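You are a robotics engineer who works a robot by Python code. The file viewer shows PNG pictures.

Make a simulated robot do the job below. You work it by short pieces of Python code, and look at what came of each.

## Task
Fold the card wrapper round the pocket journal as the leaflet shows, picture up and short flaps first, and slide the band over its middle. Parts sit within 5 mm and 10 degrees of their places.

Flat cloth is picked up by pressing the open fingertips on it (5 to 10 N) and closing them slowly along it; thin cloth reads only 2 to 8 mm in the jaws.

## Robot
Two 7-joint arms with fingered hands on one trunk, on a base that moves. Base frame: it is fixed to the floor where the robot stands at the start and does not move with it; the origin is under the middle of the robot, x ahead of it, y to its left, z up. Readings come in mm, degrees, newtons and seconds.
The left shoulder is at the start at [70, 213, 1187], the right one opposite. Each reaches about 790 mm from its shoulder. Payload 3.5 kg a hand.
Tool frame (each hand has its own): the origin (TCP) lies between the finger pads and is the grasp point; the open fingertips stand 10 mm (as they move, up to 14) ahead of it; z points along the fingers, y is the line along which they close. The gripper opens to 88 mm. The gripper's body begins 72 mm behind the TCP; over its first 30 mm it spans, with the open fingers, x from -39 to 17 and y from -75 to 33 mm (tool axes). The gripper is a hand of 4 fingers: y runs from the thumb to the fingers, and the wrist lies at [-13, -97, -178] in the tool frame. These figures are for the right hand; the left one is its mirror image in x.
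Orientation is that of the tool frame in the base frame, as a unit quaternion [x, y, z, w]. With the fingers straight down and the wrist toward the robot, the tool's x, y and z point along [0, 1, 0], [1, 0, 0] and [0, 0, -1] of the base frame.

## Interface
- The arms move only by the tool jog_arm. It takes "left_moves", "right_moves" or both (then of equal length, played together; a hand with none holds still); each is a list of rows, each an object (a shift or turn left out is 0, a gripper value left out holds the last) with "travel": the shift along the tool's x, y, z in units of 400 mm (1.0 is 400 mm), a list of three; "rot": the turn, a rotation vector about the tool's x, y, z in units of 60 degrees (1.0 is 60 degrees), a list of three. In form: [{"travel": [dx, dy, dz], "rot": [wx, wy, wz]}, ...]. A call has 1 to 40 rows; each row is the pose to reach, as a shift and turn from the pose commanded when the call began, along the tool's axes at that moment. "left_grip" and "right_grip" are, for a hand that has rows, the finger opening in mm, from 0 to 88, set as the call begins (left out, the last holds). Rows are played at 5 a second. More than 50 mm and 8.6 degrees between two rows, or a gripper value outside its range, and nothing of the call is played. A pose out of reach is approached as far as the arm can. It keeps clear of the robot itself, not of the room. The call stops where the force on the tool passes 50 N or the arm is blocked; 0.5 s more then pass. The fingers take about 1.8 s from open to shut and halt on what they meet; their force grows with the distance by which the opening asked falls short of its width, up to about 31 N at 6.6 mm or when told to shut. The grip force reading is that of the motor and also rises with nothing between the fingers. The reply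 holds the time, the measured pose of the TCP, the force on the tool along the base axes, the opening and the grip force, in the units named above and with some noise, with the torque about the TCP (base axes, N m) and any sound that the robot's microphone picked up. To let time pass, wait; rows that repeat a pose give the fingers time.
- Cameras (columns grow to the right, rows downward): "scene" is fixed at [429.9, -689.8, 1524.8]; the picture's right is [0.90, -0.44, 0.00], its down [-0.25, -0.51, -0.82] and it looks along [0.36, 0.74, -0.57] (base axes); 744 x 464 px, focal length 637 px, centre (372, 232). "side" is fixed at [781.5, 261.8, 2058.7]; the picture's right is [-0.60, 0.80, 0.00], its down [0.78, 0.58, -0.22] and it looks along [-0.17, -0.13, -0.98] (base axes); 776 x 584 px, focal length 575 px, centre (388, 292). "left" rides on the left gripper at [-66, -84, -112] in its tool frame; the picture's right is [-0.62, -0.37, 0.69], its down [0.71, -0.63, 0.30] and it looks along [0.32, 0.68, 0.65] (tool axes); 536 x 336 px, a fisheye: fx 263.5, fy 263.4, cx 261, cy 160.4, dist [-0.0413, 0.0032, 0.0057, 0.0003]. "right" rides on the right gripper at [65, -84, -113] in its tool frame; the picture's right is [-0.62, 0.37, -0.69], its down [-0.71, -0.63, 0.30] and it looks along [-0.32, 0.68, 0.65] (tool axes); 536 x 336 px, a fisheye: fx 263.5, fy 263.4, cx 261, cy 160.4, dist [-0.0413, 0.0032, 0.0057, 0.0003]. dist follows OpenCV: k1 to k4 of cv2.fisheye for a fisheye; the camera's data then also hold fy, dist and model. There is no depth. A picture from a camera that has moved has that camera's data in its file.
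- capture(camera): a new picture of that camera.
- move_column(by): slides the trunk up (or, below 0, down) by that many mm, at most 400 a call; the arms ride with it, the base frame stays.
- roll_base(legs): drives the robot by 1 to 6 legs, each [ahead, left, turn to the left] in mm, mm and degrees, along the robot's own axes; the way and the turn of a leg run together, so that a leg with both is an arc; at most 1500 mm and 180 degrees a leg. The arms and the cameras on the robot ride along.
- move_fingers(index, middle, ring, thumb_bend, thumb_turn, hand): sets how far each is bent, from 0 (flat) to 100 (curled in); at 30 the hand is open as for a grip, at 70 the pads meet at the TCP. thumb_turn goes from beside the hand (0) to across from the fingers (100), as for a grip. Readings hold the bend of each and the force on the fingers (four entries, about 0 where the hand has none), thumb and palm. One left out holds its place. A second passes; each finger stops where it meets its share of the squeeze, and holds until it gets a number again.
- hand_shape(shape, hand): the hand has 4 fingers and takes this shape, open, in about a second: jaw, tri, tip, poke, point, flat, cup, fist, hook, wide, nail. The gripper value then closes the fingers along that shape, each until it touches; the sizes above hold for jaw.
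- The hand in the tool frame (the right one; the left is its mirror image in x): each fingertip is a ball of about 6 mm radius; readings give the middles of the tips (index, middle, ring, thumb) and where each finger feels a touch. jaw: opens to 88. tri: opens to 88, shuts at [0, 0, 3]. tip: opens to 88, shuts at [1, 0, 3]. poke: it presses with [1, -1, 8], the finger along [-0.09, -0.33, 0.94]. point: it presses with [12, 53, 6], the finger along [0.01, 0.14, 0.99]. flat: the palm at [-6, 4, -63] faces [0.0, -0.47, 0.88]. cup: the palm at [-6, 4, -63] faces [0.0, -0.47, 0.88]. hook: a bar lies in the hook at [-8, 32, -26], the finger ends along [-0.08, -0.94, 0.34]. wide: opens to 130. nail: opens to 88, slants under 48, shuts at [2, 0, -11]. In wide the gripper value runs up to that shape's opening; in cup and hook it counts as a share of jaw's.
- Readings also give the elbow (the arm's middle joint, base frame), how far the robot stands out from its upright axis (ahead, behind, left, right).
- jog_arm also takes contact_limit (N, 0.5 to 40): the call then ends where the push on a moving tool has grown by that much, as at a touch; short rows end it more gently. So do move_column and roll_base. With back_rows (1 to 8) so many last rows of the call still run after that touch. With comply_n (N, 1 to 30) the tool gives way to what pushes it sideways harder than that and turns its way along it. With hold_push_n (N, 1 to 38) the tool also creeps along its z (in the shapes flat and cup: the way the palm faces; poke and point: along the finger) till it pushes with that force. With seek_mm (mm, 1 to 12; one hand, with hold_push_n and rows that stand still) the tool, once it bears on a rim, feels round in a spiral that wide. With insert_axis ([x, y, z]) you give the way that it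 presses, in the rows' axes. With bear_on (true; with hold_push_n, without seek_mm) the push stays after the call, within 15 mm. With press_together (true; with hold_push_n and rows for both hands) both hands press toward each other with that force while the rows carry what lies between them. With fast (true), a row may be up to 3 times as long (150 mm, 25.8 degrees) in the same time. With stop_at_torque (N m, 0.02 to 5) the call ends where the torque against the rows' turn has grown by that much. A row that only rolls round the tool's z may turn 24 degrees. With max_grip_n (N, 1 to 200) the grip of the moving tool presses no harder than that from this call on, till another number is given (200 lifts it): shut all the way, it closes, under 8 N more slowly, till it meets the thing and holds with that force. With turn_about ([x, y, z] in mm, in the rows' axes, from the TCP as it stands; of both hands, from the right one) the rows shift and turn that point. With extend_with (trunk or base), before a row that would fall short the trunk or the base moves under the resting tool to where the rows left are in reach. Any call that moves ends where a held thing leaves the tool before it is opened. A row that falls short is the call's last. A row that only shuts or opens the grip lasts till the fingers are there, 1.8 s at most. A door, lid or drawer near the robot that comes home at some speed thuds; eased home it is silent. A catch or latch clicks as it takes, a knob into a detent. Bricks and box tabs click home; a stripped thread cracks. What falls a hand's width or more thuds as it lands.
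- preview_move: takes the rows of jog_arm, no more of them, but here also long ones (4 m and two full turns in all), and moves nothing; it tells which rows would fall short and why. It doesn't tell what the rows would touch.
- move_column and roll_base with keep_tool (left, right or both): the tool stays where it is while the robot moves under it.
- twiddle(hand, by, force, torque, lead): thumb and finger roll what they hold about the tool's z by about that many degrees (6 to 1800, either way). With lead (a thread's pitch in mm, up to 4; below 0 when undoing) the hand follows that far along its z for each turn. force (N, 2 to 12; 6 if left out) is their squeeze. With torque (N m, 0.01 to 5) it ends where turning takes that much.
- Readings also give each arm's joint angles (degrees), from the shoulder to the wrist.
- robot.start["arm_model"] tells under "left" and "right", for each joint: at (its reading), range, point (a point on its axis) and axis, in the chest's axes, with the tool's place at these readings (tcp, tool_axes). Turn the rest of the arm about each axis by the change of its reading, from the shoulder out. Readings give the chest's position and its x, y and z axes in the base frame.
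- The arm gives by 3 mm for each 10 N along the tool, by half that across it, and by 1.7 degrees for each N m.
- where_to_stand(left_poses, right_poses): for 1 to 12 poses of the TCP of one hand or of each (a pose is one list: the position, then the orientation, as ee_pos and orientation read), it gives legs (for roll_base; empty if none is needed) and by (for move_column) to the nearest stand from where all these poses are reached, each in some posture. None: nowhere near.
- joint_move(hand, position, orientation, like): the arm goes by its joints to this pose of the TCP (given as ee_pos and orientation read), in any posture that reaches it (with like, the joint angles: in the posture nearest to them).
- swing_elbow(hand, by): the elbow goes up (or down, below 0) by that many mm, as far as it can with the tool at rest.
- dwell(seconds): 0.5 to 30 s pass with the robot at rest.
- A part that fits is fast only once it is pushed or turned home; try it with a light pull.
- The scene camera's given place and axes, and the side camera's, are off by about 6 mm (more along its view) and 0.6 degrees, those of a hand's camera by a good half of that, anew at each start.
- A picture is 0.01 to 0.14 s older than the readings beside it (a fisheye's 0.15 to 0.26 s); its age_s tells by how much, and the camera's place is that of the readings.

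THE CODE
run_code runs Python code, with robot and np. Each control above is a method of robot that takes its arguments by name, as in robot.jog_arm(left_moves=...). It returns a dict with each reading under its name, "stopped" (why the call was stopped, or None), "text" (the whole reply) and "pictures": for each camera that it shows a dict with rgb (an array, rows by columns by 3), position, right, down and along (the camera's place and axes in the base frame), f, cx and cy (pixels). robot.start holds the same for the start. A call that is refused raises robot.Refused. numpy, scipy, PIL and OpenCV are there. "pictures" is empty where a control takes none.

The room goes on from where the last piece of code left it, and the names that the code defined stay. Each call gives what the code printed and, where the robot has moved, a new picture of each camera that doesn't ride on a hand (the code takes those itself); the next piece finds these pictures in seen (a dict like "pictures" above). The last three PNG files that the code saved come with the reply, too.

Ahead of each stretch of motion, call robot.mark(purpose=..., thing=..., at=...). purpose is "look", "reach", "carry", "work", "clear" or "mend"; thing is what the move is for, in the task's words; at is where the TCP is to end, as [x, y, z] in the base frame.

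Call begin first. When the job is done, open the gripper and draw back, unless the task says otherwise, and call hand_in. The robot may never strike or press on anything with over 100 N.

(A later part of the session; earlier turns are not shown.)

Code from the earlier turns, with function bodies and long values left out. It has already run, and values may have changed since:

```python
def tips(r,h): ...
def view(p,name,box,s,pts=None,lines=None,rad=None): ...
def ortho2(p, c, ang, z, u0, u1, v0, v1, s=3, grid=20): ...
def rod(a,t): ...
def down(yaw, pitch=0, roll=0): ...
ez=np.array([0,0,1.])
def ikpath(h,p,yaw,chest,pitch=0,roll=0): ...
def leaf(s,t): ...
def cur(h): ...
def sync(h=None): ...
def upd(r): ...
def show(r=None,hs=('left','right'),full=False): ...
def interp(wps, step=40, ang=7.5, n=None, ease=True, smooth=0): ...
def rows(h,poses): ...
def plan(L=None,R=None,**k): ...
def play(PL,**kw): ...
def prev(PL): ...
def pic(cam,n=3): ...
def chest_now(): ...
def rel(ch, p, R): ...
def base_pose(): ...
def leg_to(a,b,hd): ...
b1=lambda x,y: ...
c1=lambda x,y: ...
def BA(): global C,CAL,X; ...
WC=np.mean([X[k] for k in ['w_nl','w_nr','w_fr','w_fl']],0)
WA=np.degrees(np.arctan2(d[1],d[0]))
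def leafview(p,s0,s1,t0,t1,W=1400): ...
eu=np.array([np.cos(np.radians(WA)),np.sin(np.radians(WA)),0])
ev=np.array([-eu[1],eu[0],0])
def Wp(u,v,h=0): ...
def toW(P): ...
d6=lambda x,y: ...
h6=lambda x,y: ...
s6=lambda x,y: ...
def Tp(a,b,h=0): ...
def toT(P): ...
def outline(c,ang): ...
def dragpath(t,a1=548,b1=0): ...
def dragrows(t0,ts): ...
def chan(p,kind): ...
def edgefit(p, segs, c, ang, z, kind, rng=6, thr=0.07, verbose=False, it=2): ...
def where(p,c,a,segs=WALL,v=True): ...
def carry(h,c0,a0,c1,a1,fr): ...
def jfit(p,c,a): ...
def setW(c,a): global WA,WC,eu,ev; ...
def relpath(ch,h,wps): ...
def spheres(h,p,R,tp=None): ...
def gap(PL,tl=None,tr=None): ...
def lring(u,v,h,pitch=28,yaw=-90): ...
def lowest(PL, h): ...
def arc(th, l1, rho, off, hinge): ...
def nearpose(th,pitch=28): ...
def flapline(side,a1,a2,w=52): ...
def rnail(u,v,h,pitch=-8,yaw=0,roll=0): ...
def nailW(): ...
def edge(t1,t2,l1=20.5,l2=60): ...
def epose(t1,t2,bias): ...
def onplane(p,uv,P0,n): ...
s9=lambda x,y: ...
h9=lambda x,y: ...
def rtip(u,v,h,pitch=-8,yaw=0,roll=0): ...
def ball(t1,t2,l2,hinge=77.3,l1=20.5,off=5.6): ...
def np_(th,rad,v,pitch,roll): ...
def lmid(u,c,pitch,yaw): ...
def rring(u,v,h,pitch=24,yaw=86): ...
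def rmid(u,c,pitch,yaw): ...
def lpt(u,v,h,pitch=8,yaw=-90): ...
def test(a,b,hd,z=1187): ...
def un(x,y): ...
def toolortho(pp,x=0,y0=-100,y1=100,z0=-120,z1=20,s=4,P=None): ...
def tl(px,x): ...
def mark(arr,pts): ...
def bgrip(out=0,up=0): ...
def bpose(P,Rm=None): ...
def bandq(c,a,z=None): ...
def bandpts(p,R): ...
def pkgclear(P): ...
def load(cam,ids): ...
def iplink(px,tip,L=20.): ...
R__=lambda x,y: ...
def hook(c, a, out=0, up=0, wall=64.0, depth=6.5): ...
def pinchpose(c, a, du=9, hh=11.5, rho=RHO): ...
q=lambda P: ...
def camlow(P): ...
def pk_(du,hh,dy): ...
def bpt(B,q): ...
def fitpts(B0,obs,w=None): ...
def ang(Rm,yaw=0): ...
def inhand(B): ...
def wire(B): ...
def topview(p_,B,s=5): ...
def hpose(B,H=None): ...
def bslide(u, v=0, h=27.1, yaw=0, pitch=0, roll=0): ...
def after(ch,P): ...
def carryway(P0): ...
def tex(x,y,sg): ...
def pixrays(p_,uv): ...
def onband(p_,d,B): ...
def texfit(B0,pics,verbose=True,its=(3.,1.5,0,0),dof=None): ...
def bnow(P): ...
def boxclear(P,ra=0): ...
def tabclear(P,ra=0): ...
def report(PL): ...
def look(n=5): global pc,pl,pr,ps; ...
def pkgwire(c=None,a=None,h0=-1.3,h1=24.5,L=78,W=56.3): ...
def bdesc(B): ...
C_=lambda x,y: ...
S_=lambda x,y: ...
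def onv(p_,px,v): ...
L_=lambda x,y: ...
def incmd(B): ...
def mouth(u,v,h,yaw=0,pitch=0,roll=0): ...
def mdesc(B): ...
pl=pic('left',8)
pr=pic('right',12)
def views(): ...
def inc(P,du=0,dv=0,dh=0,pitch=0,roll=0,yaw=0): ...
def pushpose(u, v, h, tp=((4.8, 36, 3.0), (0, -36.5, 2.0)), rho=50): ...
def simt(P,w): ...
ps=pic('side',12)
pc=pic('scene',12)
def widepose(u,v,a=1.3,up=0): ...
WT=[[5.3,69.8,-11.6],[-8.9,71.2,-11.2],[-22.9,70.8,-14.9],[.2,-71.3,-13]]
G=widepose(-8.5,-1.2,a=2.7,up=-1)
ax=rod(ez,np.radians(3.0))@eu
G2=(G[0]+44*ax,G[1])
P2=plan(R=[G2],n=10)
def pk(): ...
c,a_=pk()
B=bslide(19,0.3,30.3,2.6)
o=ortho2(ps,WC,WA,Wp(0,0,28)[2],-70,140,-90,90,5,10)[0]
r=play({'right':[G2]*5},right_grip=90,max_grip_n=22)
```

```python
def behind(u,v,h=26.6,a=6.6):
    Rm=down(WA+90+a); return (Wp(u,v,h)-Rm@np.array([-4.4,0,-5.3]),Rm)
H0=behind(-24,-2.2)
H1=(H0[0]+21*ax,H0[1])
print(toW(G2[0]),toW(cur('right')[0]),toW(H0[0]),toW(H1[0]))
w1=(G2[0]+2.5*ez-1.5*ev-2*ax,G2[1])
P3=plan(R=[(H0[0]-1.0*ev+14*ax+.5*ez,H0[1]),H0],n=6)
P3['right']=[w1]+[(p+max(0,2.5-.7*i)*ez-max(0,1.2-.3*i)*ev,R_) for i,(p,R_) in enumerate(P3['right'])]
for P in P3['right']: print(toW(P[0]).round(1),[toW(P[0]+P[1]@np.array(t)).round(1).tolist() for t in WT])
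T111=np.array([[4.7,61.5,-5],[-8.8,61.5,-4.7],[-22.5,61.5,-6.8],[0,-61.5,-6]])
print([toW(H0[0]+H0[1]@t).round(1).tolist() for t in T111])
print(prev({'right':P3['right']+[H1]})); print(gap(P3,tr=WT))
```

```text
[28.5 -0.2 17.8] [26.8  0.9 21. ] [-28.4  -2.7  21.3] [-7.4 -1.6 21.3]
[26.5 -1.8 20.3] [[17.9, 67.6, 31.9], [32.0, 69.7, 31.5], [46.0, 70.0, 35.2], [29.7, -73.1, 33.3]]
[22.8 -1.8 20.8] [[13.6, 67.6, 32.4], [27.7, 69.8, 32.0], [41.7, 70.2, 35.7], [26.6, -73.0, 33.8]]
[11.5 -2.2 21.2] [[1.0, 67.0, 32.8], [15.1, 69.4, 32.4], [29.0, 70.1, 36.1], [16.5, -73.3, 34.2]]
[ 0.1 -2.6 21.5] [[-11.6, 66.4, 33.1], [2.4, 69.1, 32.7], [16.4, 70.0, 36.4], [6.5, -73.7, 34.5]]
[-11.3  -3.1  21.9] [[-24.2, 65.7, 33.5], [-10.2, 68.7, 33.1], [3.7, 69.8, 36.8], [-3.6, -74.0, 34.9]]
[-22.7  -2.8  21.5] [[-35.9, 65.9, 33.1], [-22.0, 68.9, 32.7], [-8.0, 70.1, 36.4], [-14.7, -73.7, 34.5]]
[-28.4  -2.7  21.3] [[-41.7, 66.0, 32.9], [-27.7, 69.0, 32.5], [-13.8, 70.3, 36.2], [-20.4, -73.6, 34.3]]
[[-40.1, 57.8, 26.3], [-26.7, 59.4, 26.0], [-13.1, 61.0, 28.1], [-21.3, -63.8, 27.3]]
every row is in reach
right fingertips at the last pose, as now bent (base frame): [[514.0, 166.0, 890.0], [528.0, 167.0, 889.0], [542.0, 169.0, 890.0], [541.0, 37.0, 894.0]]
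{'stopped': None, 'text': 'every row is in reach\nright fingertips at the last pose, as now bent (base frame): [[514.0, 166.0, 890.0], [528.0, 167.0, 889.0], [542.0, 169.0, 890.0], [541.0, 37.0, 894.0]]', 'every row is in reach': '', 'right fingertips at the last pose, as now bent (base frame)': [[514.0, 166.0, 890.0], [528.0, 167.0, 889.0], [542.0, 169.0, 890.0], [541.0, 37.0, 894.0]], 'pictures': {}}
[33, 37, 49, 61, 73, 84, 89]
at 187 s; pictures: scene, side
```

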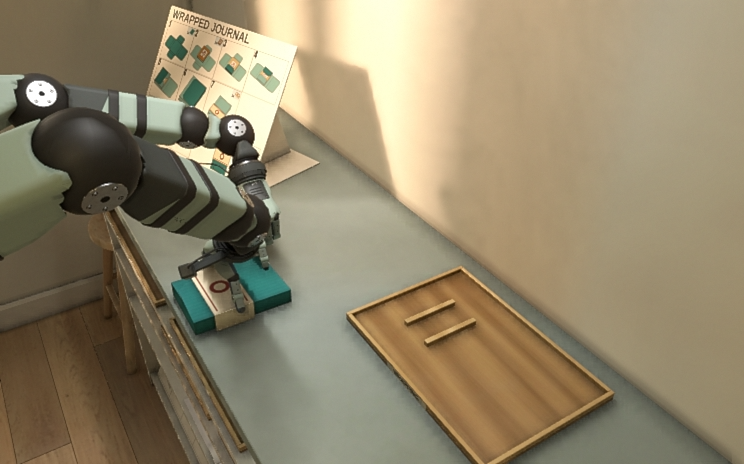

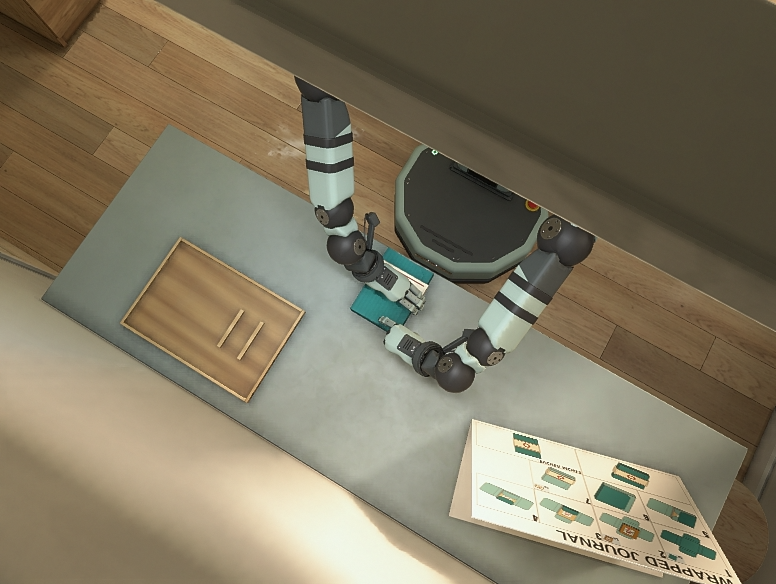

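```python
robot.mark(purpose='mend',thing='band',at=[float(x) for x in H0[0]])
P3['right']=[w1]+P3['right']
r=play(P3,right_grip=130); show(r)
print(toW(cur('right')[0]),[toW(t).round(1) for t in tips(r,'right')])
look(260)
c,a_=pk(); print(toW(c),a_-WA)
B=bslide(17.2,-.3,30.3,3.2)
o=ortho2(ps,WC,WA,Wp(0,0,28)[2],-70,140,-90,90,5,10)[0]; o.save('a.png')
b=view(pc,'b.png',(160,235,305,345),6,lines=wire(B))
c_=view(pr,'c.png',(0,0,536,336),2,lines=wire(B))
```

```text
t 189.0 stopped None base [41.4, 42.3, 6.5] chest [42.6, 45.1, 1189.2]
  left [644.8 178.1 880.9] y [0.042, -0.986, 0.164] z [0.005, -0.163, -0.987] F [1.0, -0.8, 9.9] M [-0.53, 0.11, 0.01] w 0.0 g 0.0 point
     q [84.6, 8.1, 41.3, 27.7, -12.1, -66.8, -91.5] ff [9.6, 0.1, 0.0, 0.1, 0.0, 0.1] tips [[-11.5, 52.8, 0.2], [7.1, -6.3, -47.8], [21.2, -8.4, -52.6], [-15.2, 25.9, -22.2]]
  right [508.4 101.4 884.6] y [-0.157, 0.988, -0.004] z [0.002, -0.004, -1.0] F [0.1, 0.2, -0.1] M [0.02, -0.01, 0.0] w 129.7 g 0.0 wide
     q [113.3, 6.3, 27.6, 91.4, -9.7, -22.4, -83.4] ff [0.1, 0.1, 0.0, 0.0, 0.0, 0.0] tips [[4.8, 70.9, -12.0], [-9.0, 70.3, -11.0], [-23.2, 70.8, -13.9], [-0.3, -70.6, -13.4]]
   left_still pressing with 9
   left_touch [[-13.0, 53.8, 3.8], None, None, None]
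   right joints allow a turn about the tool's z of [140.0, -120.0]
[-28.6  -2.4  23.4] [array([-41.7,  67.6,  35.1]), array([-27.9,  68.6,  34.1]), array([-13.8,  70.7,  37. ]), array([-20.2, -72.4,  37.1])]
  n 43 grow 1.25 {1: 0.1, 3: 0.0, 4: 0.0}
[35.7  1.6  0. ] 3.251573747130282
at 189 s; pictures: scene, side, a.png, b.png, c.png
```

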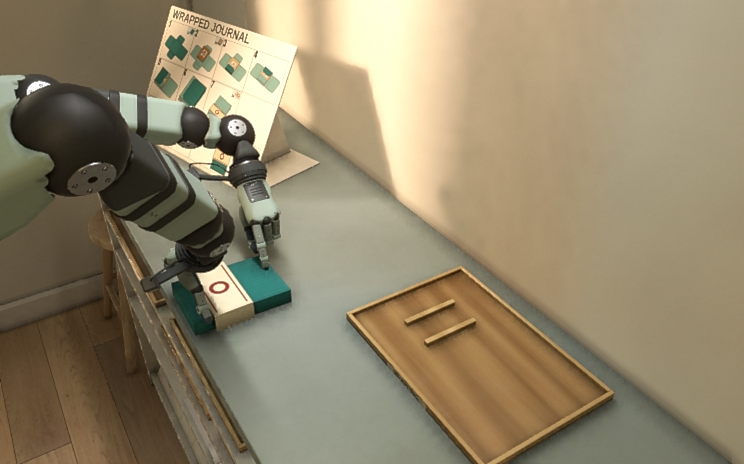

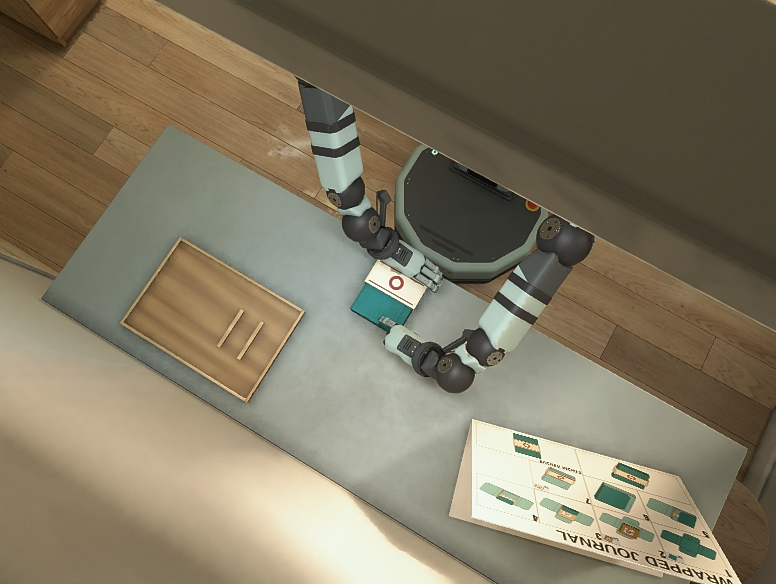

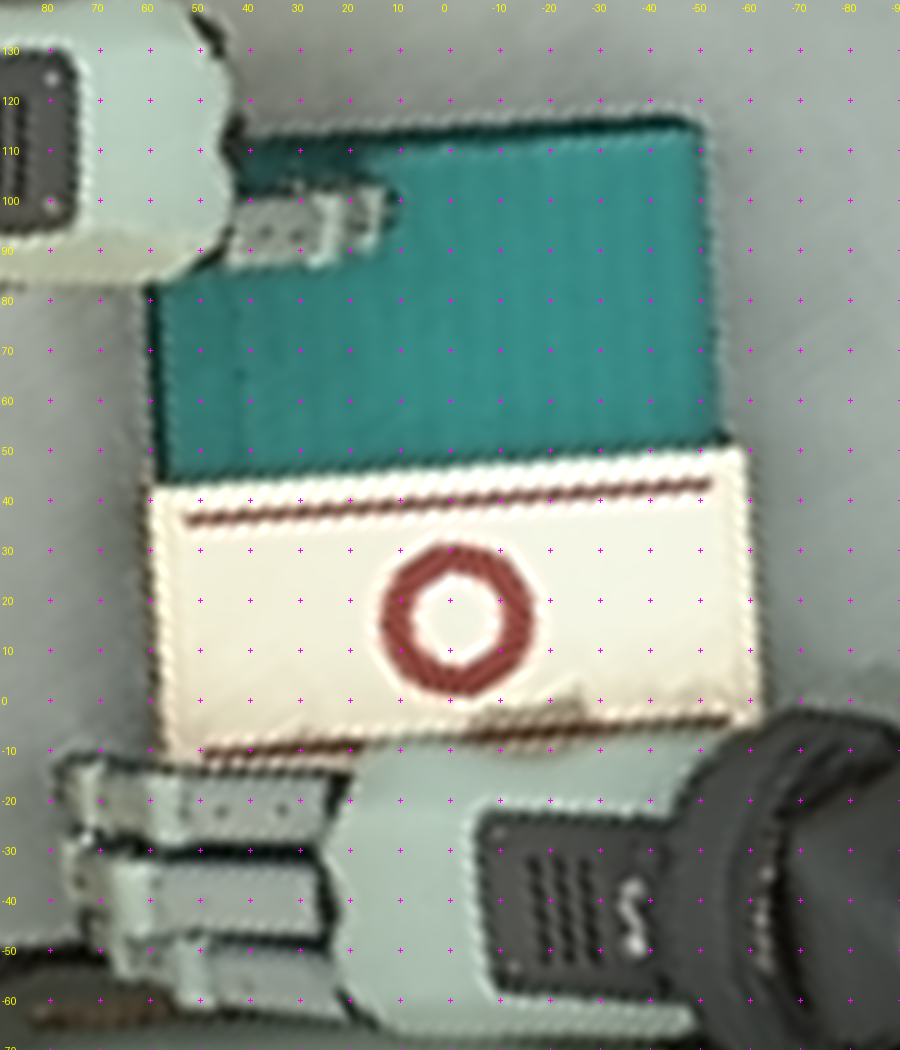

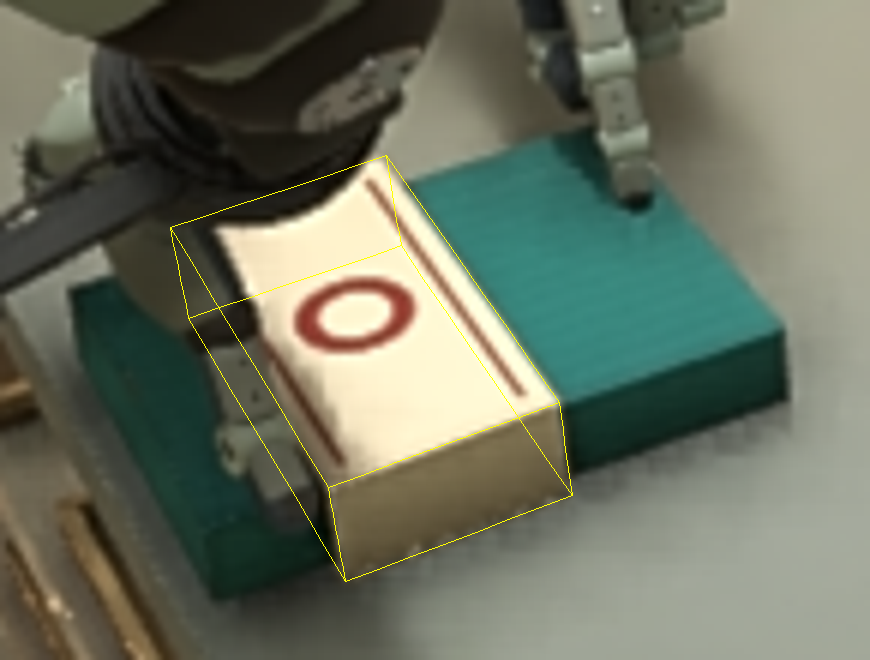

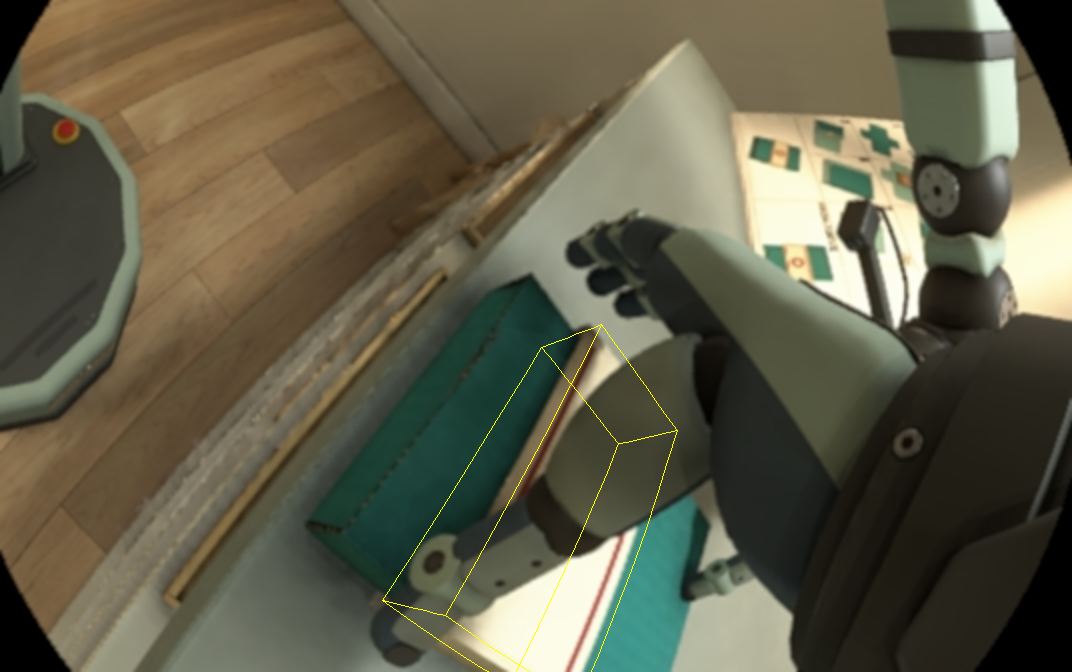

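```python
H0b=(H0[0]-1.7*ez,H0[1])
r=play({'right':[H0b]*4},right_grip=111,max_grip_n=4); show(r)
print(toW(cur('right')[0]),[toW(t).round(1) for t in tips(r,'right')])
look(270)
b=view(pc,'b.png',(160,235,305,345),6,lines=wire(B))
c_=view(pr,'c.png',(100,100,400,336),3)
a=view(pl,'a.png',(280,0,480,150),5)
```

```text
t 190.3 stopped None base [41.4, 42.3, 6.5] chest [42.4, 45.0, 1189.3]
  left [644.4 178.1 881.3] y [0.04, -0.986, 0.164] z [0.005, -0.163, -0.987] F [-0.1, 1.7, 11.5] M [-0.55, 0.16, 0.02] w 80.7 g 0.0 point
     q [84.6, 8.1, 41.3, 27.6, -12.2, -66.9, -91.6] ff [10.4, 0.0, 0.1, 0.0, 0.0, 0.1] tips [[-12.3, 51.9, 0.0], [7.1, -6.3, -47.8], [21.2, -8.4, -52.6], [-15.2, 25.9, -22.2]]
  right [507.7 101.8 881.6] y [-0.157, 0.988, -0.004] z [0.002, -0.004, -1.0] F [0.4, -0.4, 0.7] M [0.01, 0.0, 0.01] w 111.8 g 0.0 wide
     q [112.9, 6.3, 27.6, 91.2, -9.8, -22.3, -83.5] ff [0.9, 0.1, 2.0, 0.0, 3.0, 0.0] tips [[5.6, 59.0, -4.3], [-9.3, 61.3, -3.8], [-23.5, 60.0, -5.1], [0.7, -63.6, -5.9]]
   left_mean force [0.2, 0.54, 10.19]
   left_still pressing with 9
   left_touch [[-13.2, 53.5, 3.7], None, None, None]
   right_mean force [-0.09, -0.52, 0.22]
   right_touch [[5.2, 54.5, -4.0], None, [-22.4, 54.6, -8.4], [0.0, -58.2, -6.3]]
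   right joints allow a turn about the tool's z of [140.0, -120.0]
[-29.3  -1.9  20.4] [array([-41.7,  56. ,  24.4]), array([-27.2,  60.1,  23.9]), array([-13. ,  60.4,  25.3]), array([-22.7, -65.2,  26.5])]
at 190 s; pictures: scene, side, b.png, c.png, a.png
```

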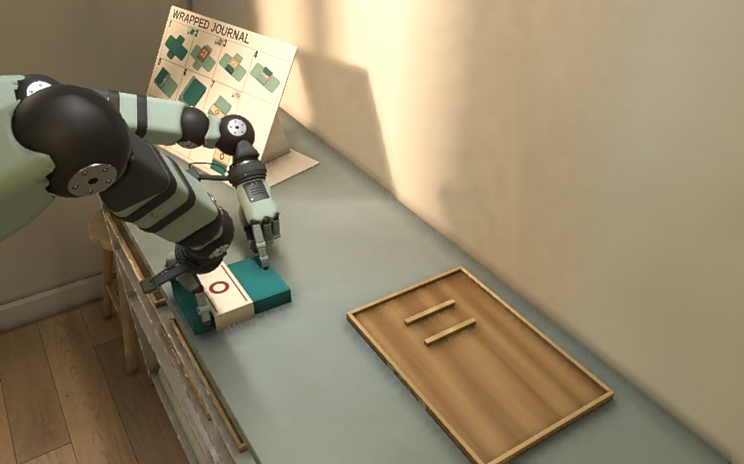

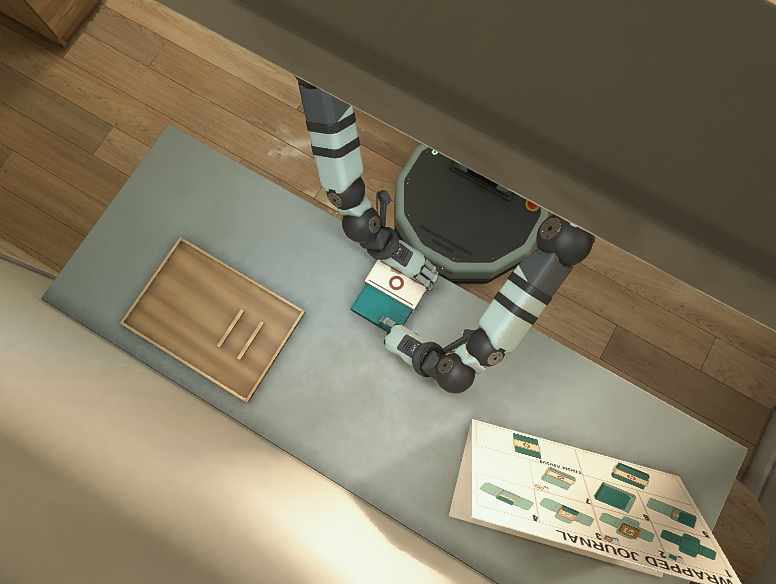

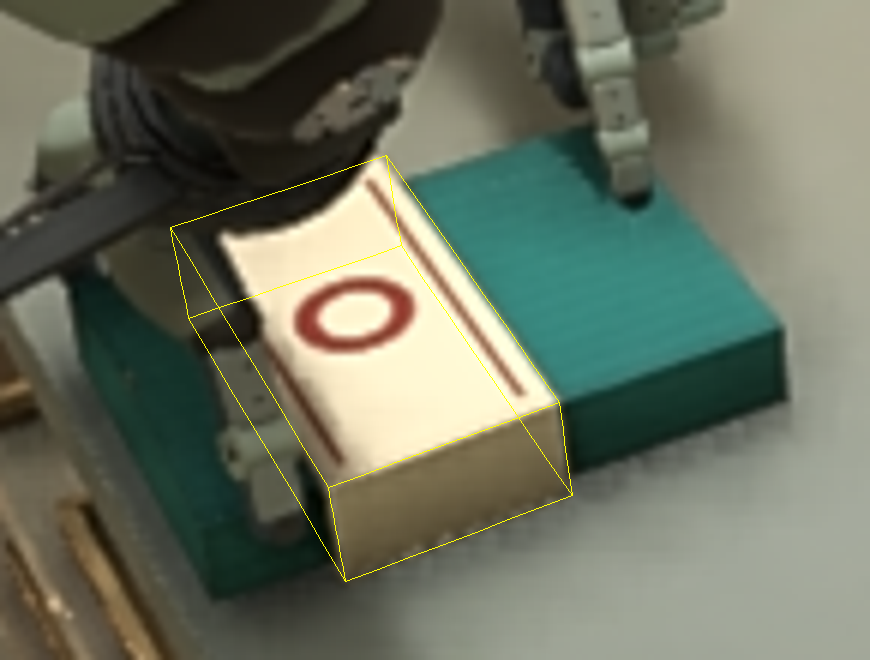

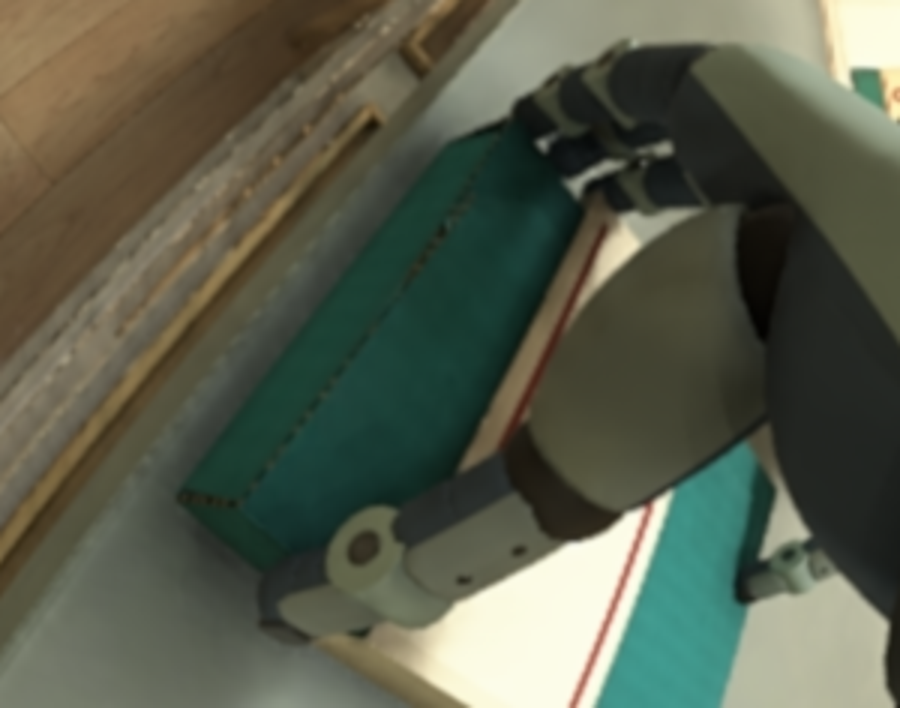

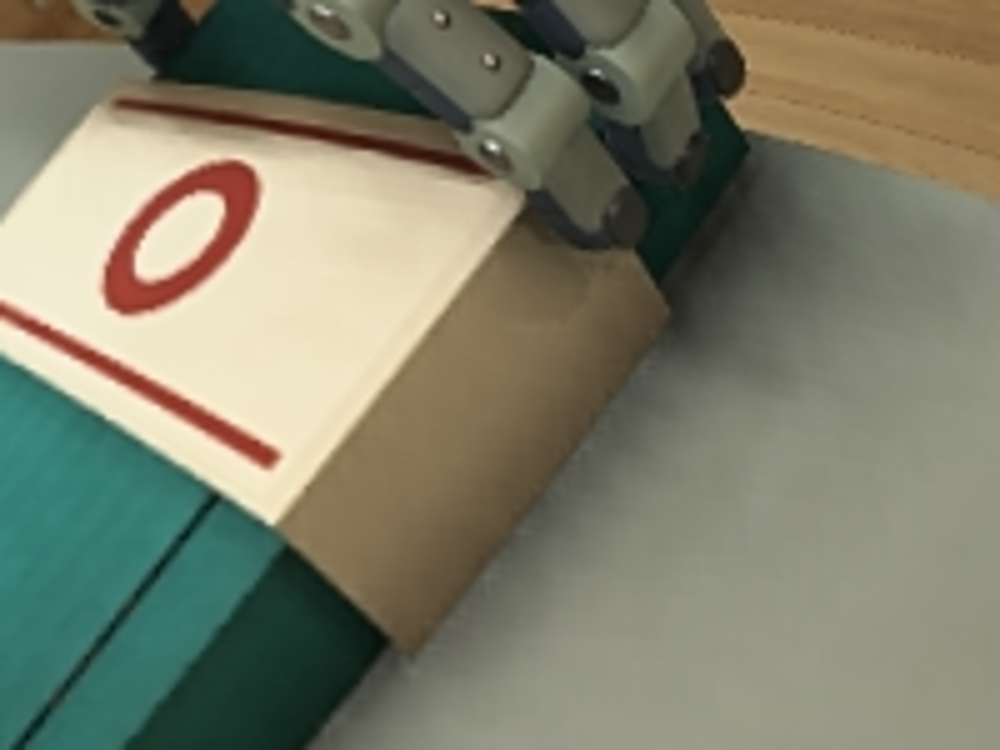

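```python
H1=(H0b[0]+24*ax,H0b[1])
robot.mark(purpose='work',thing='band',at=[float(x) for x in H1[0]])
rows_=[H0b,H0b]+[(H0b[0]+d*ax,H0b[1]) for d in (2,5,9,13,17,21,24,24)]
r=play({'right':rows_},right_grip=103,max_grip_n=3.5,contact_limit=14); show(r)
print(toW(cur('right')[0]),[toW(t).round(1) for t in tips(r,'right')])
look(280)
c,a_=pk(); print(toW(c),a_-WA)
B=bslide(35,0.6,30.3,3.2)
o=ortho2(ps,WC,WA,Wp(0,0,28)[2],-70,140,-90,90,5,10)[0]; o.save('a.png')
b=view(pc,'b.png',(160,235,305,345),6,lines=wire(B))
c_=view(pl,'c.png',(200,0,536,230),3,lines=wire(B))
```

```text
t 193.2 stopped None base [41.4, 42.3, 6.5] chest [41.9, 43.1, 1188.8]
  left [646.6 178.3 880.6] y [0.049, -0.986, 0.162] z [0.01, -0.161, -0.987] F [4.0, 1.3, 8.9] M [-0.46, 0.11, 0.24] w 80.7 g 0.1 point
     q [84.6, 8.0, 41.2, 27.4, -12.0, -66.6, -91.4] ff [9.0, 0.0, 0.1, 0.0, 0.1, 0.0] tips [[-10.6, 53.0, 0.1], [7.1, -6.3, -47.8], [21.2, -8.4, -52.6], [-15.2, 25.9, -22.2]]
  right [530.6 104.  882.7] y [-0.156, 0.988, -0.006] z [-0.002, -0.006, -1.0] F [-6.6, -2.3, 2.7] M [-0.03, -0.06, -0.16] w 110.3 g 3.7 wide
     q [110.9, 5.5, 27.6, 84.6, -10.1, -26.8, -82.7] ff [0.8, 0.1, 1.6, 0.0, 6.3, 0.0] tips [[6.7, 58.6, -3.5], [-8.4, 59.8, -3.3], [-22.4, 59.2, -5.2], [2.4, -62.3, -5.4]]
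   left_still pressing with 9
   left_touch [[-12.0, 52.6, 3.9], None, None, None]
   right_touch [[6.7, 54.0, -4.1], None, [-22.8, 54.9, -7.8], [1.6, -58.1, -6.1]]
   right joints allow a turn about the tool's z of [140.0, -100.0]
[-6.3 -0.7 21.5] [array([-19.7,  56.8,  24.7]), array([-4.8, 59.7, 24.4]), array([ 9.2, 60.7, 26.3]), array([ -1.6, -62.8,  27.3])]
  n 22 grow 0.35 {1: 0.1, 3: -0.0, 4: 0.0}
[39.2  3.   0. ] 3.851754016460743
at 193 s; pictures: scene, side, a.png, b.png, c.png
```

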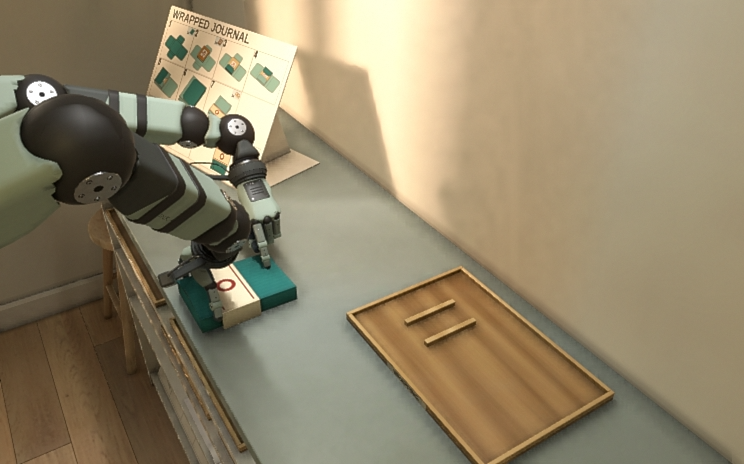

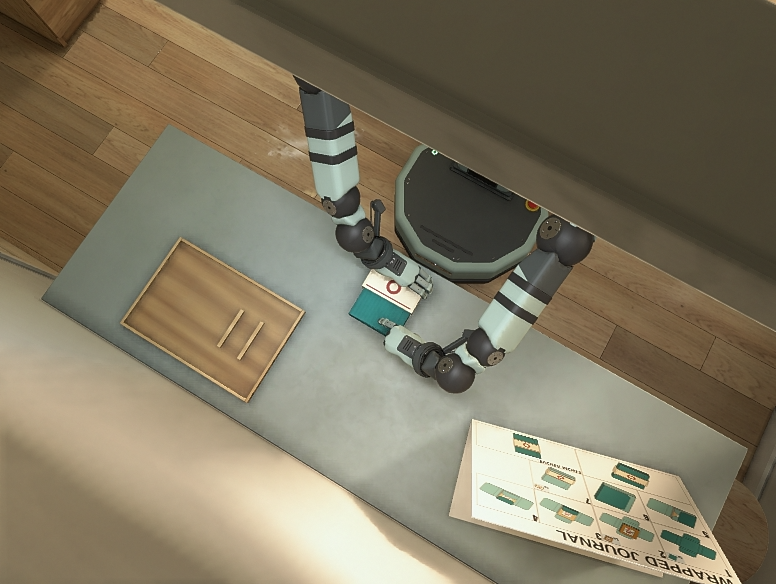

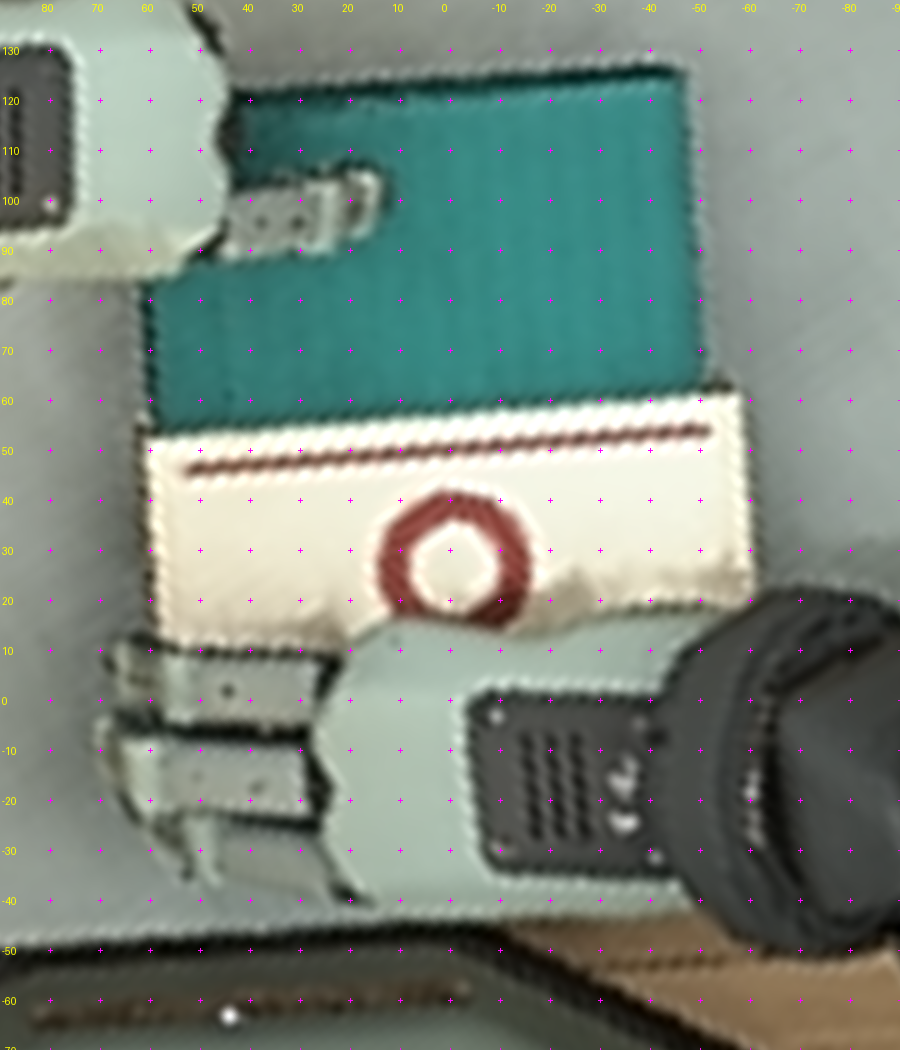

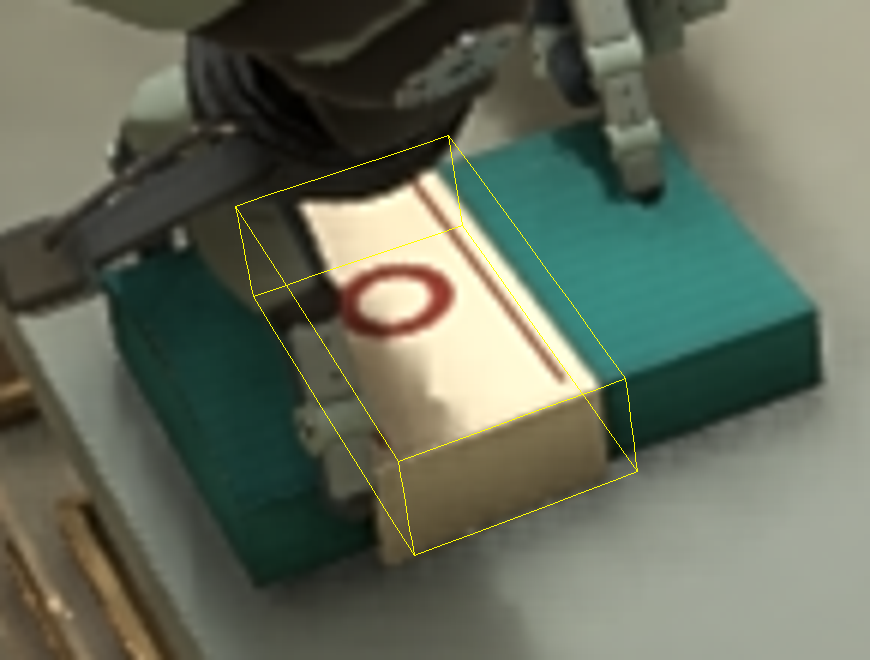

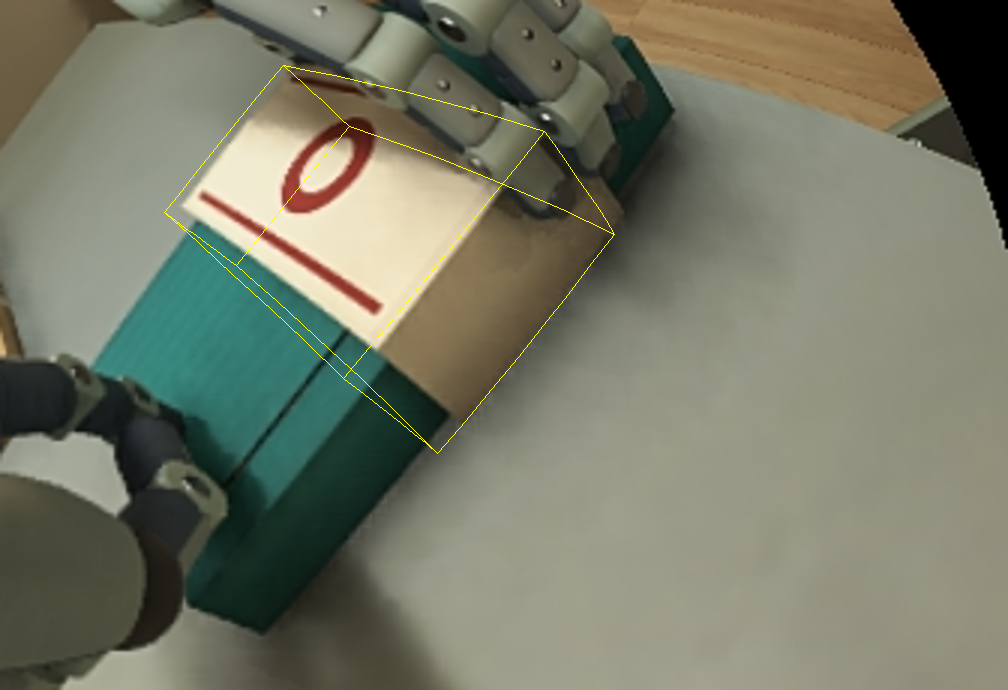

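```python
TI=np.array([-12,52.9,.5]); TT=np.array([-15.2,25.9,-22.2])
L0=cur('left'); print(toW(L0[0]+L0[1]@TI),toW(L0[0]+L0[1]@TT))
def lpose(u,v,h,yaw=0,tilt=0):
    Rm=rod(ev,np.radians(-tilt))@rod(ez,np.radians(yaw))@L0[1]
    return (Wp(u,v,h)-Rm@TI,Rm)
for yaw,tilt in ((0,0),(10,0),(15,0),(20,0),(15,3)):
    way=[lpose(102,17.5,40,0,0),lpose(128,12,42,yaw*.8,tilt),lpose(135,10,34,yaw,tilt),lpose(135,10,19,yaw,tilt)]
    sync('left'); P4=plan(L=way,n=10)
    print(yaw,tilt,gap(P4,tr=WT),toW(way[-1][0]+way[-1][1]@TT).round(1)); x=prev(P4)
    print(gap({'left':[lpose(110,9,19,yaw,tilt)]},tr=WT))
```

```text
[101.1  16.3  27.4] [97.6 46.6 45.5]
0 0 [66, 65, 70, 77, 84, 90, 95, 98, 99, 100] [131.5  40.3  37. ]
left hand would fall short: row 5, 6, 7, 8, 9, 10 (row 5: the arm is stretched; short by 10.0 mm and 0.0 degrees; no clear posture reaches the last pose from here; it does with the base 100.0 mm ahead and 0.0 to the left; it does with the tool turned by [22.0, -20.0, 3.0] degrees about the base axes; with extend_with the robot looks for a place from which the rows are in reach)
left fingertips at the last pose, as now bent (base frame): [[670.0, 121.0, 874.0], [686.0, 187.0, 913.0], [699.0, 190.0, 918.0], [664.0, 151.0, 892.0]]
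[75]
10 0 [66, 66, 70, 74, 79, 83, 87, 92, 93, 93] [126.3  39.2  37. ]
every row is in reach
left fingertips at the last pose, as now bent (base frame): [[670.0, 121.0, 874.0], [674.0, 189.0, 913.0], [686.0, 194.0, 918.0], [659.0, 149.0, 892.0]]
[68]
15 0 [66, 67, 70, 74, 77, 80, 84, 87, 88, 84] [123.8  38.4  37. ]
every row is in reach
left fingertips at the last pose, as now bent (base frame): [[670.0, 121.0, 874.0], [668.0, 189.0, 913.0], [680.0, 195.0, 918.0], [657.0, 148.0, 892.0]]
[64]
20 0 [66, 67, 70, 73, 76, 78, 81, 82, 81, 76] [121.4  37.3  37. ]
every row is in reach
left fingertips at the last pose, as now bent (base frame): [[670.0, 121.0, 874.0], [662.0, 189.0, 914.0], [673.0, 196.0, 918.0], [654.0, 147.0, 892.0]]
[59]
15 3 [66, 67, 70, 73, 76, 80, 83, 86, 84, 79] [122.9  38.4  36.4]
every row is in reach
left fingertips at the last pose, as now bent (base frame): [[670.0, 121.0, 874.0], [666.0, 189.0, 913.0], [677.0, 195.0, 919.0], [656.0, 148.0, 892.0]]
[62]
at 193 s; pictures: scene, side
```

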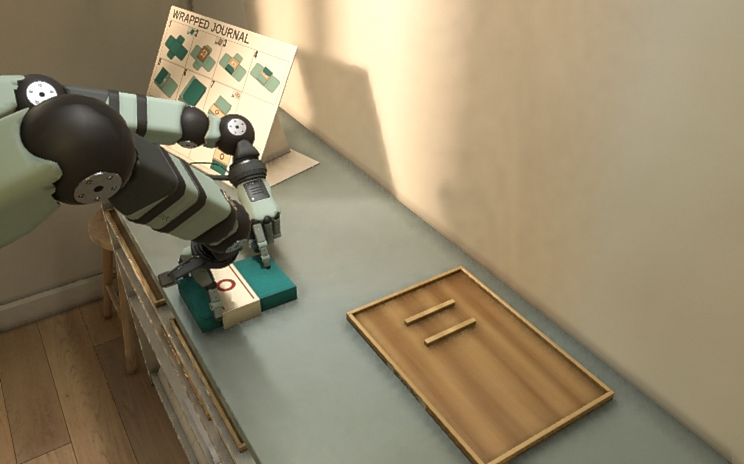

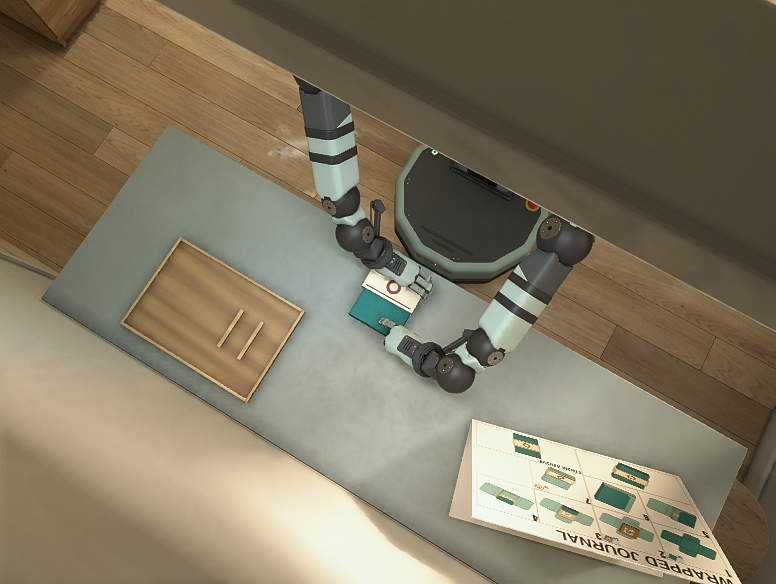

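```python
way=[lpose(103,16.5,40,0),lpose(130,11.5,43,11),lpose(136,10,35,14),lpose(136,10,20.5,14)]
sync('left'); P4=plan(L=way,n=9)
for P in P4['left']: print(toW(P[0]+P[1]@TI).round(1))
robot.mark(purpose='mend',thing='card wrapper',at=[float(x) for x in way[-1][0]])
r=play(P4); show(r)
print([toW(t).round(1) for t in tips(r,'left')],[toW(t).round(1) for t in tips(r,'right')])
look(290)
o=ortho2(ps,WC,WA,Wp(0,0,28)[2],-60,150,-90,90,5,10)[0]; o.save('a.png')
b=view(pc,'b.png',(160,235,315,345),6)
c_=view(pl,'c.png',(180,0,516,230),3)
```

```text
[102.   16.4  33.7]
[105.9  15.9  40.3]
[111.8  14.7  41. ]
[117.6  13.5  41.6]
[123.5  12.5  42.3]
[129.4  11.6  42.9]
[134.3  10.4  37.3]
[136.   10.   26.9]
[136.   10.   20.5]
t 195.5 stopped None base [41.4, 42.3, 6.5] chest [45.2, 44.2, 1189.8]
  left [666.7 175.  867.3] y [0.279, -0.949, 0.145] z [0.042, -0.139, -0.989] F [0.6, -0.6, 0.2] M [0.0, 0.01, 0.02] w 0.0 g 0.0 point
     q [87.2, 9.8, 39.8, 36.2, -9.6, -51.0, -84.2] ff [0.0, 0.1, 0.0, 0.0, 0.7, 0.0] tips [[-10.6, 53.0, 0.1], [7.1, -6.3, -47.8], [21.2, -8.4, -52.6], [-14.9, 25.8, -22.9]]
  right [532.3 104.8 882.4] y [-0.156, 0.988, -0.004] z [0.002, -0.004, -1.0] F [0.7, 0.0, 0.0] M [-0.09, 0.01, 0.02] w 110.2 g 3.5 wide
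     q [110.9, 5.4, 27.7, 84.4, -10.1, -26.9, -82.9] ff [0.3, 0.9, 2.3, 0.0, 3.8, 0.0] tips [[5.3, 59.5, -4.1], [-8.2, 60.7, -3.0], [-22.0, 60.0, -6.5], [-1.1, -61.2, -4.4]]
   left_touch [None, None, None, [-14.3, 6.3, -16.0]]
   right_touch [[5.1, 55.3, -3.9], [-8.0, 55.7, -2.2], [-24.4, 56.1, -8.3], [0.2, -56.4, -4.6]]
   left joints allow a turn about the tool's z of [0.0, -130.0]
[array([135. ,  11.1,  13.7]), array([136.3,  79. ,  52.5]), array([149.3,  85.1,  56.9]), array([123.5,  39.4,  32.5])] [array([-16.7,  58.6,  25. ]), array([-3.4, 61.3, 23.9]), array([10.4, 62.2, 27.5]), array([  3.4, -60.6,  25.8])]
at 195 s; pictures: scene, side, a.png, b.png, c.png
```

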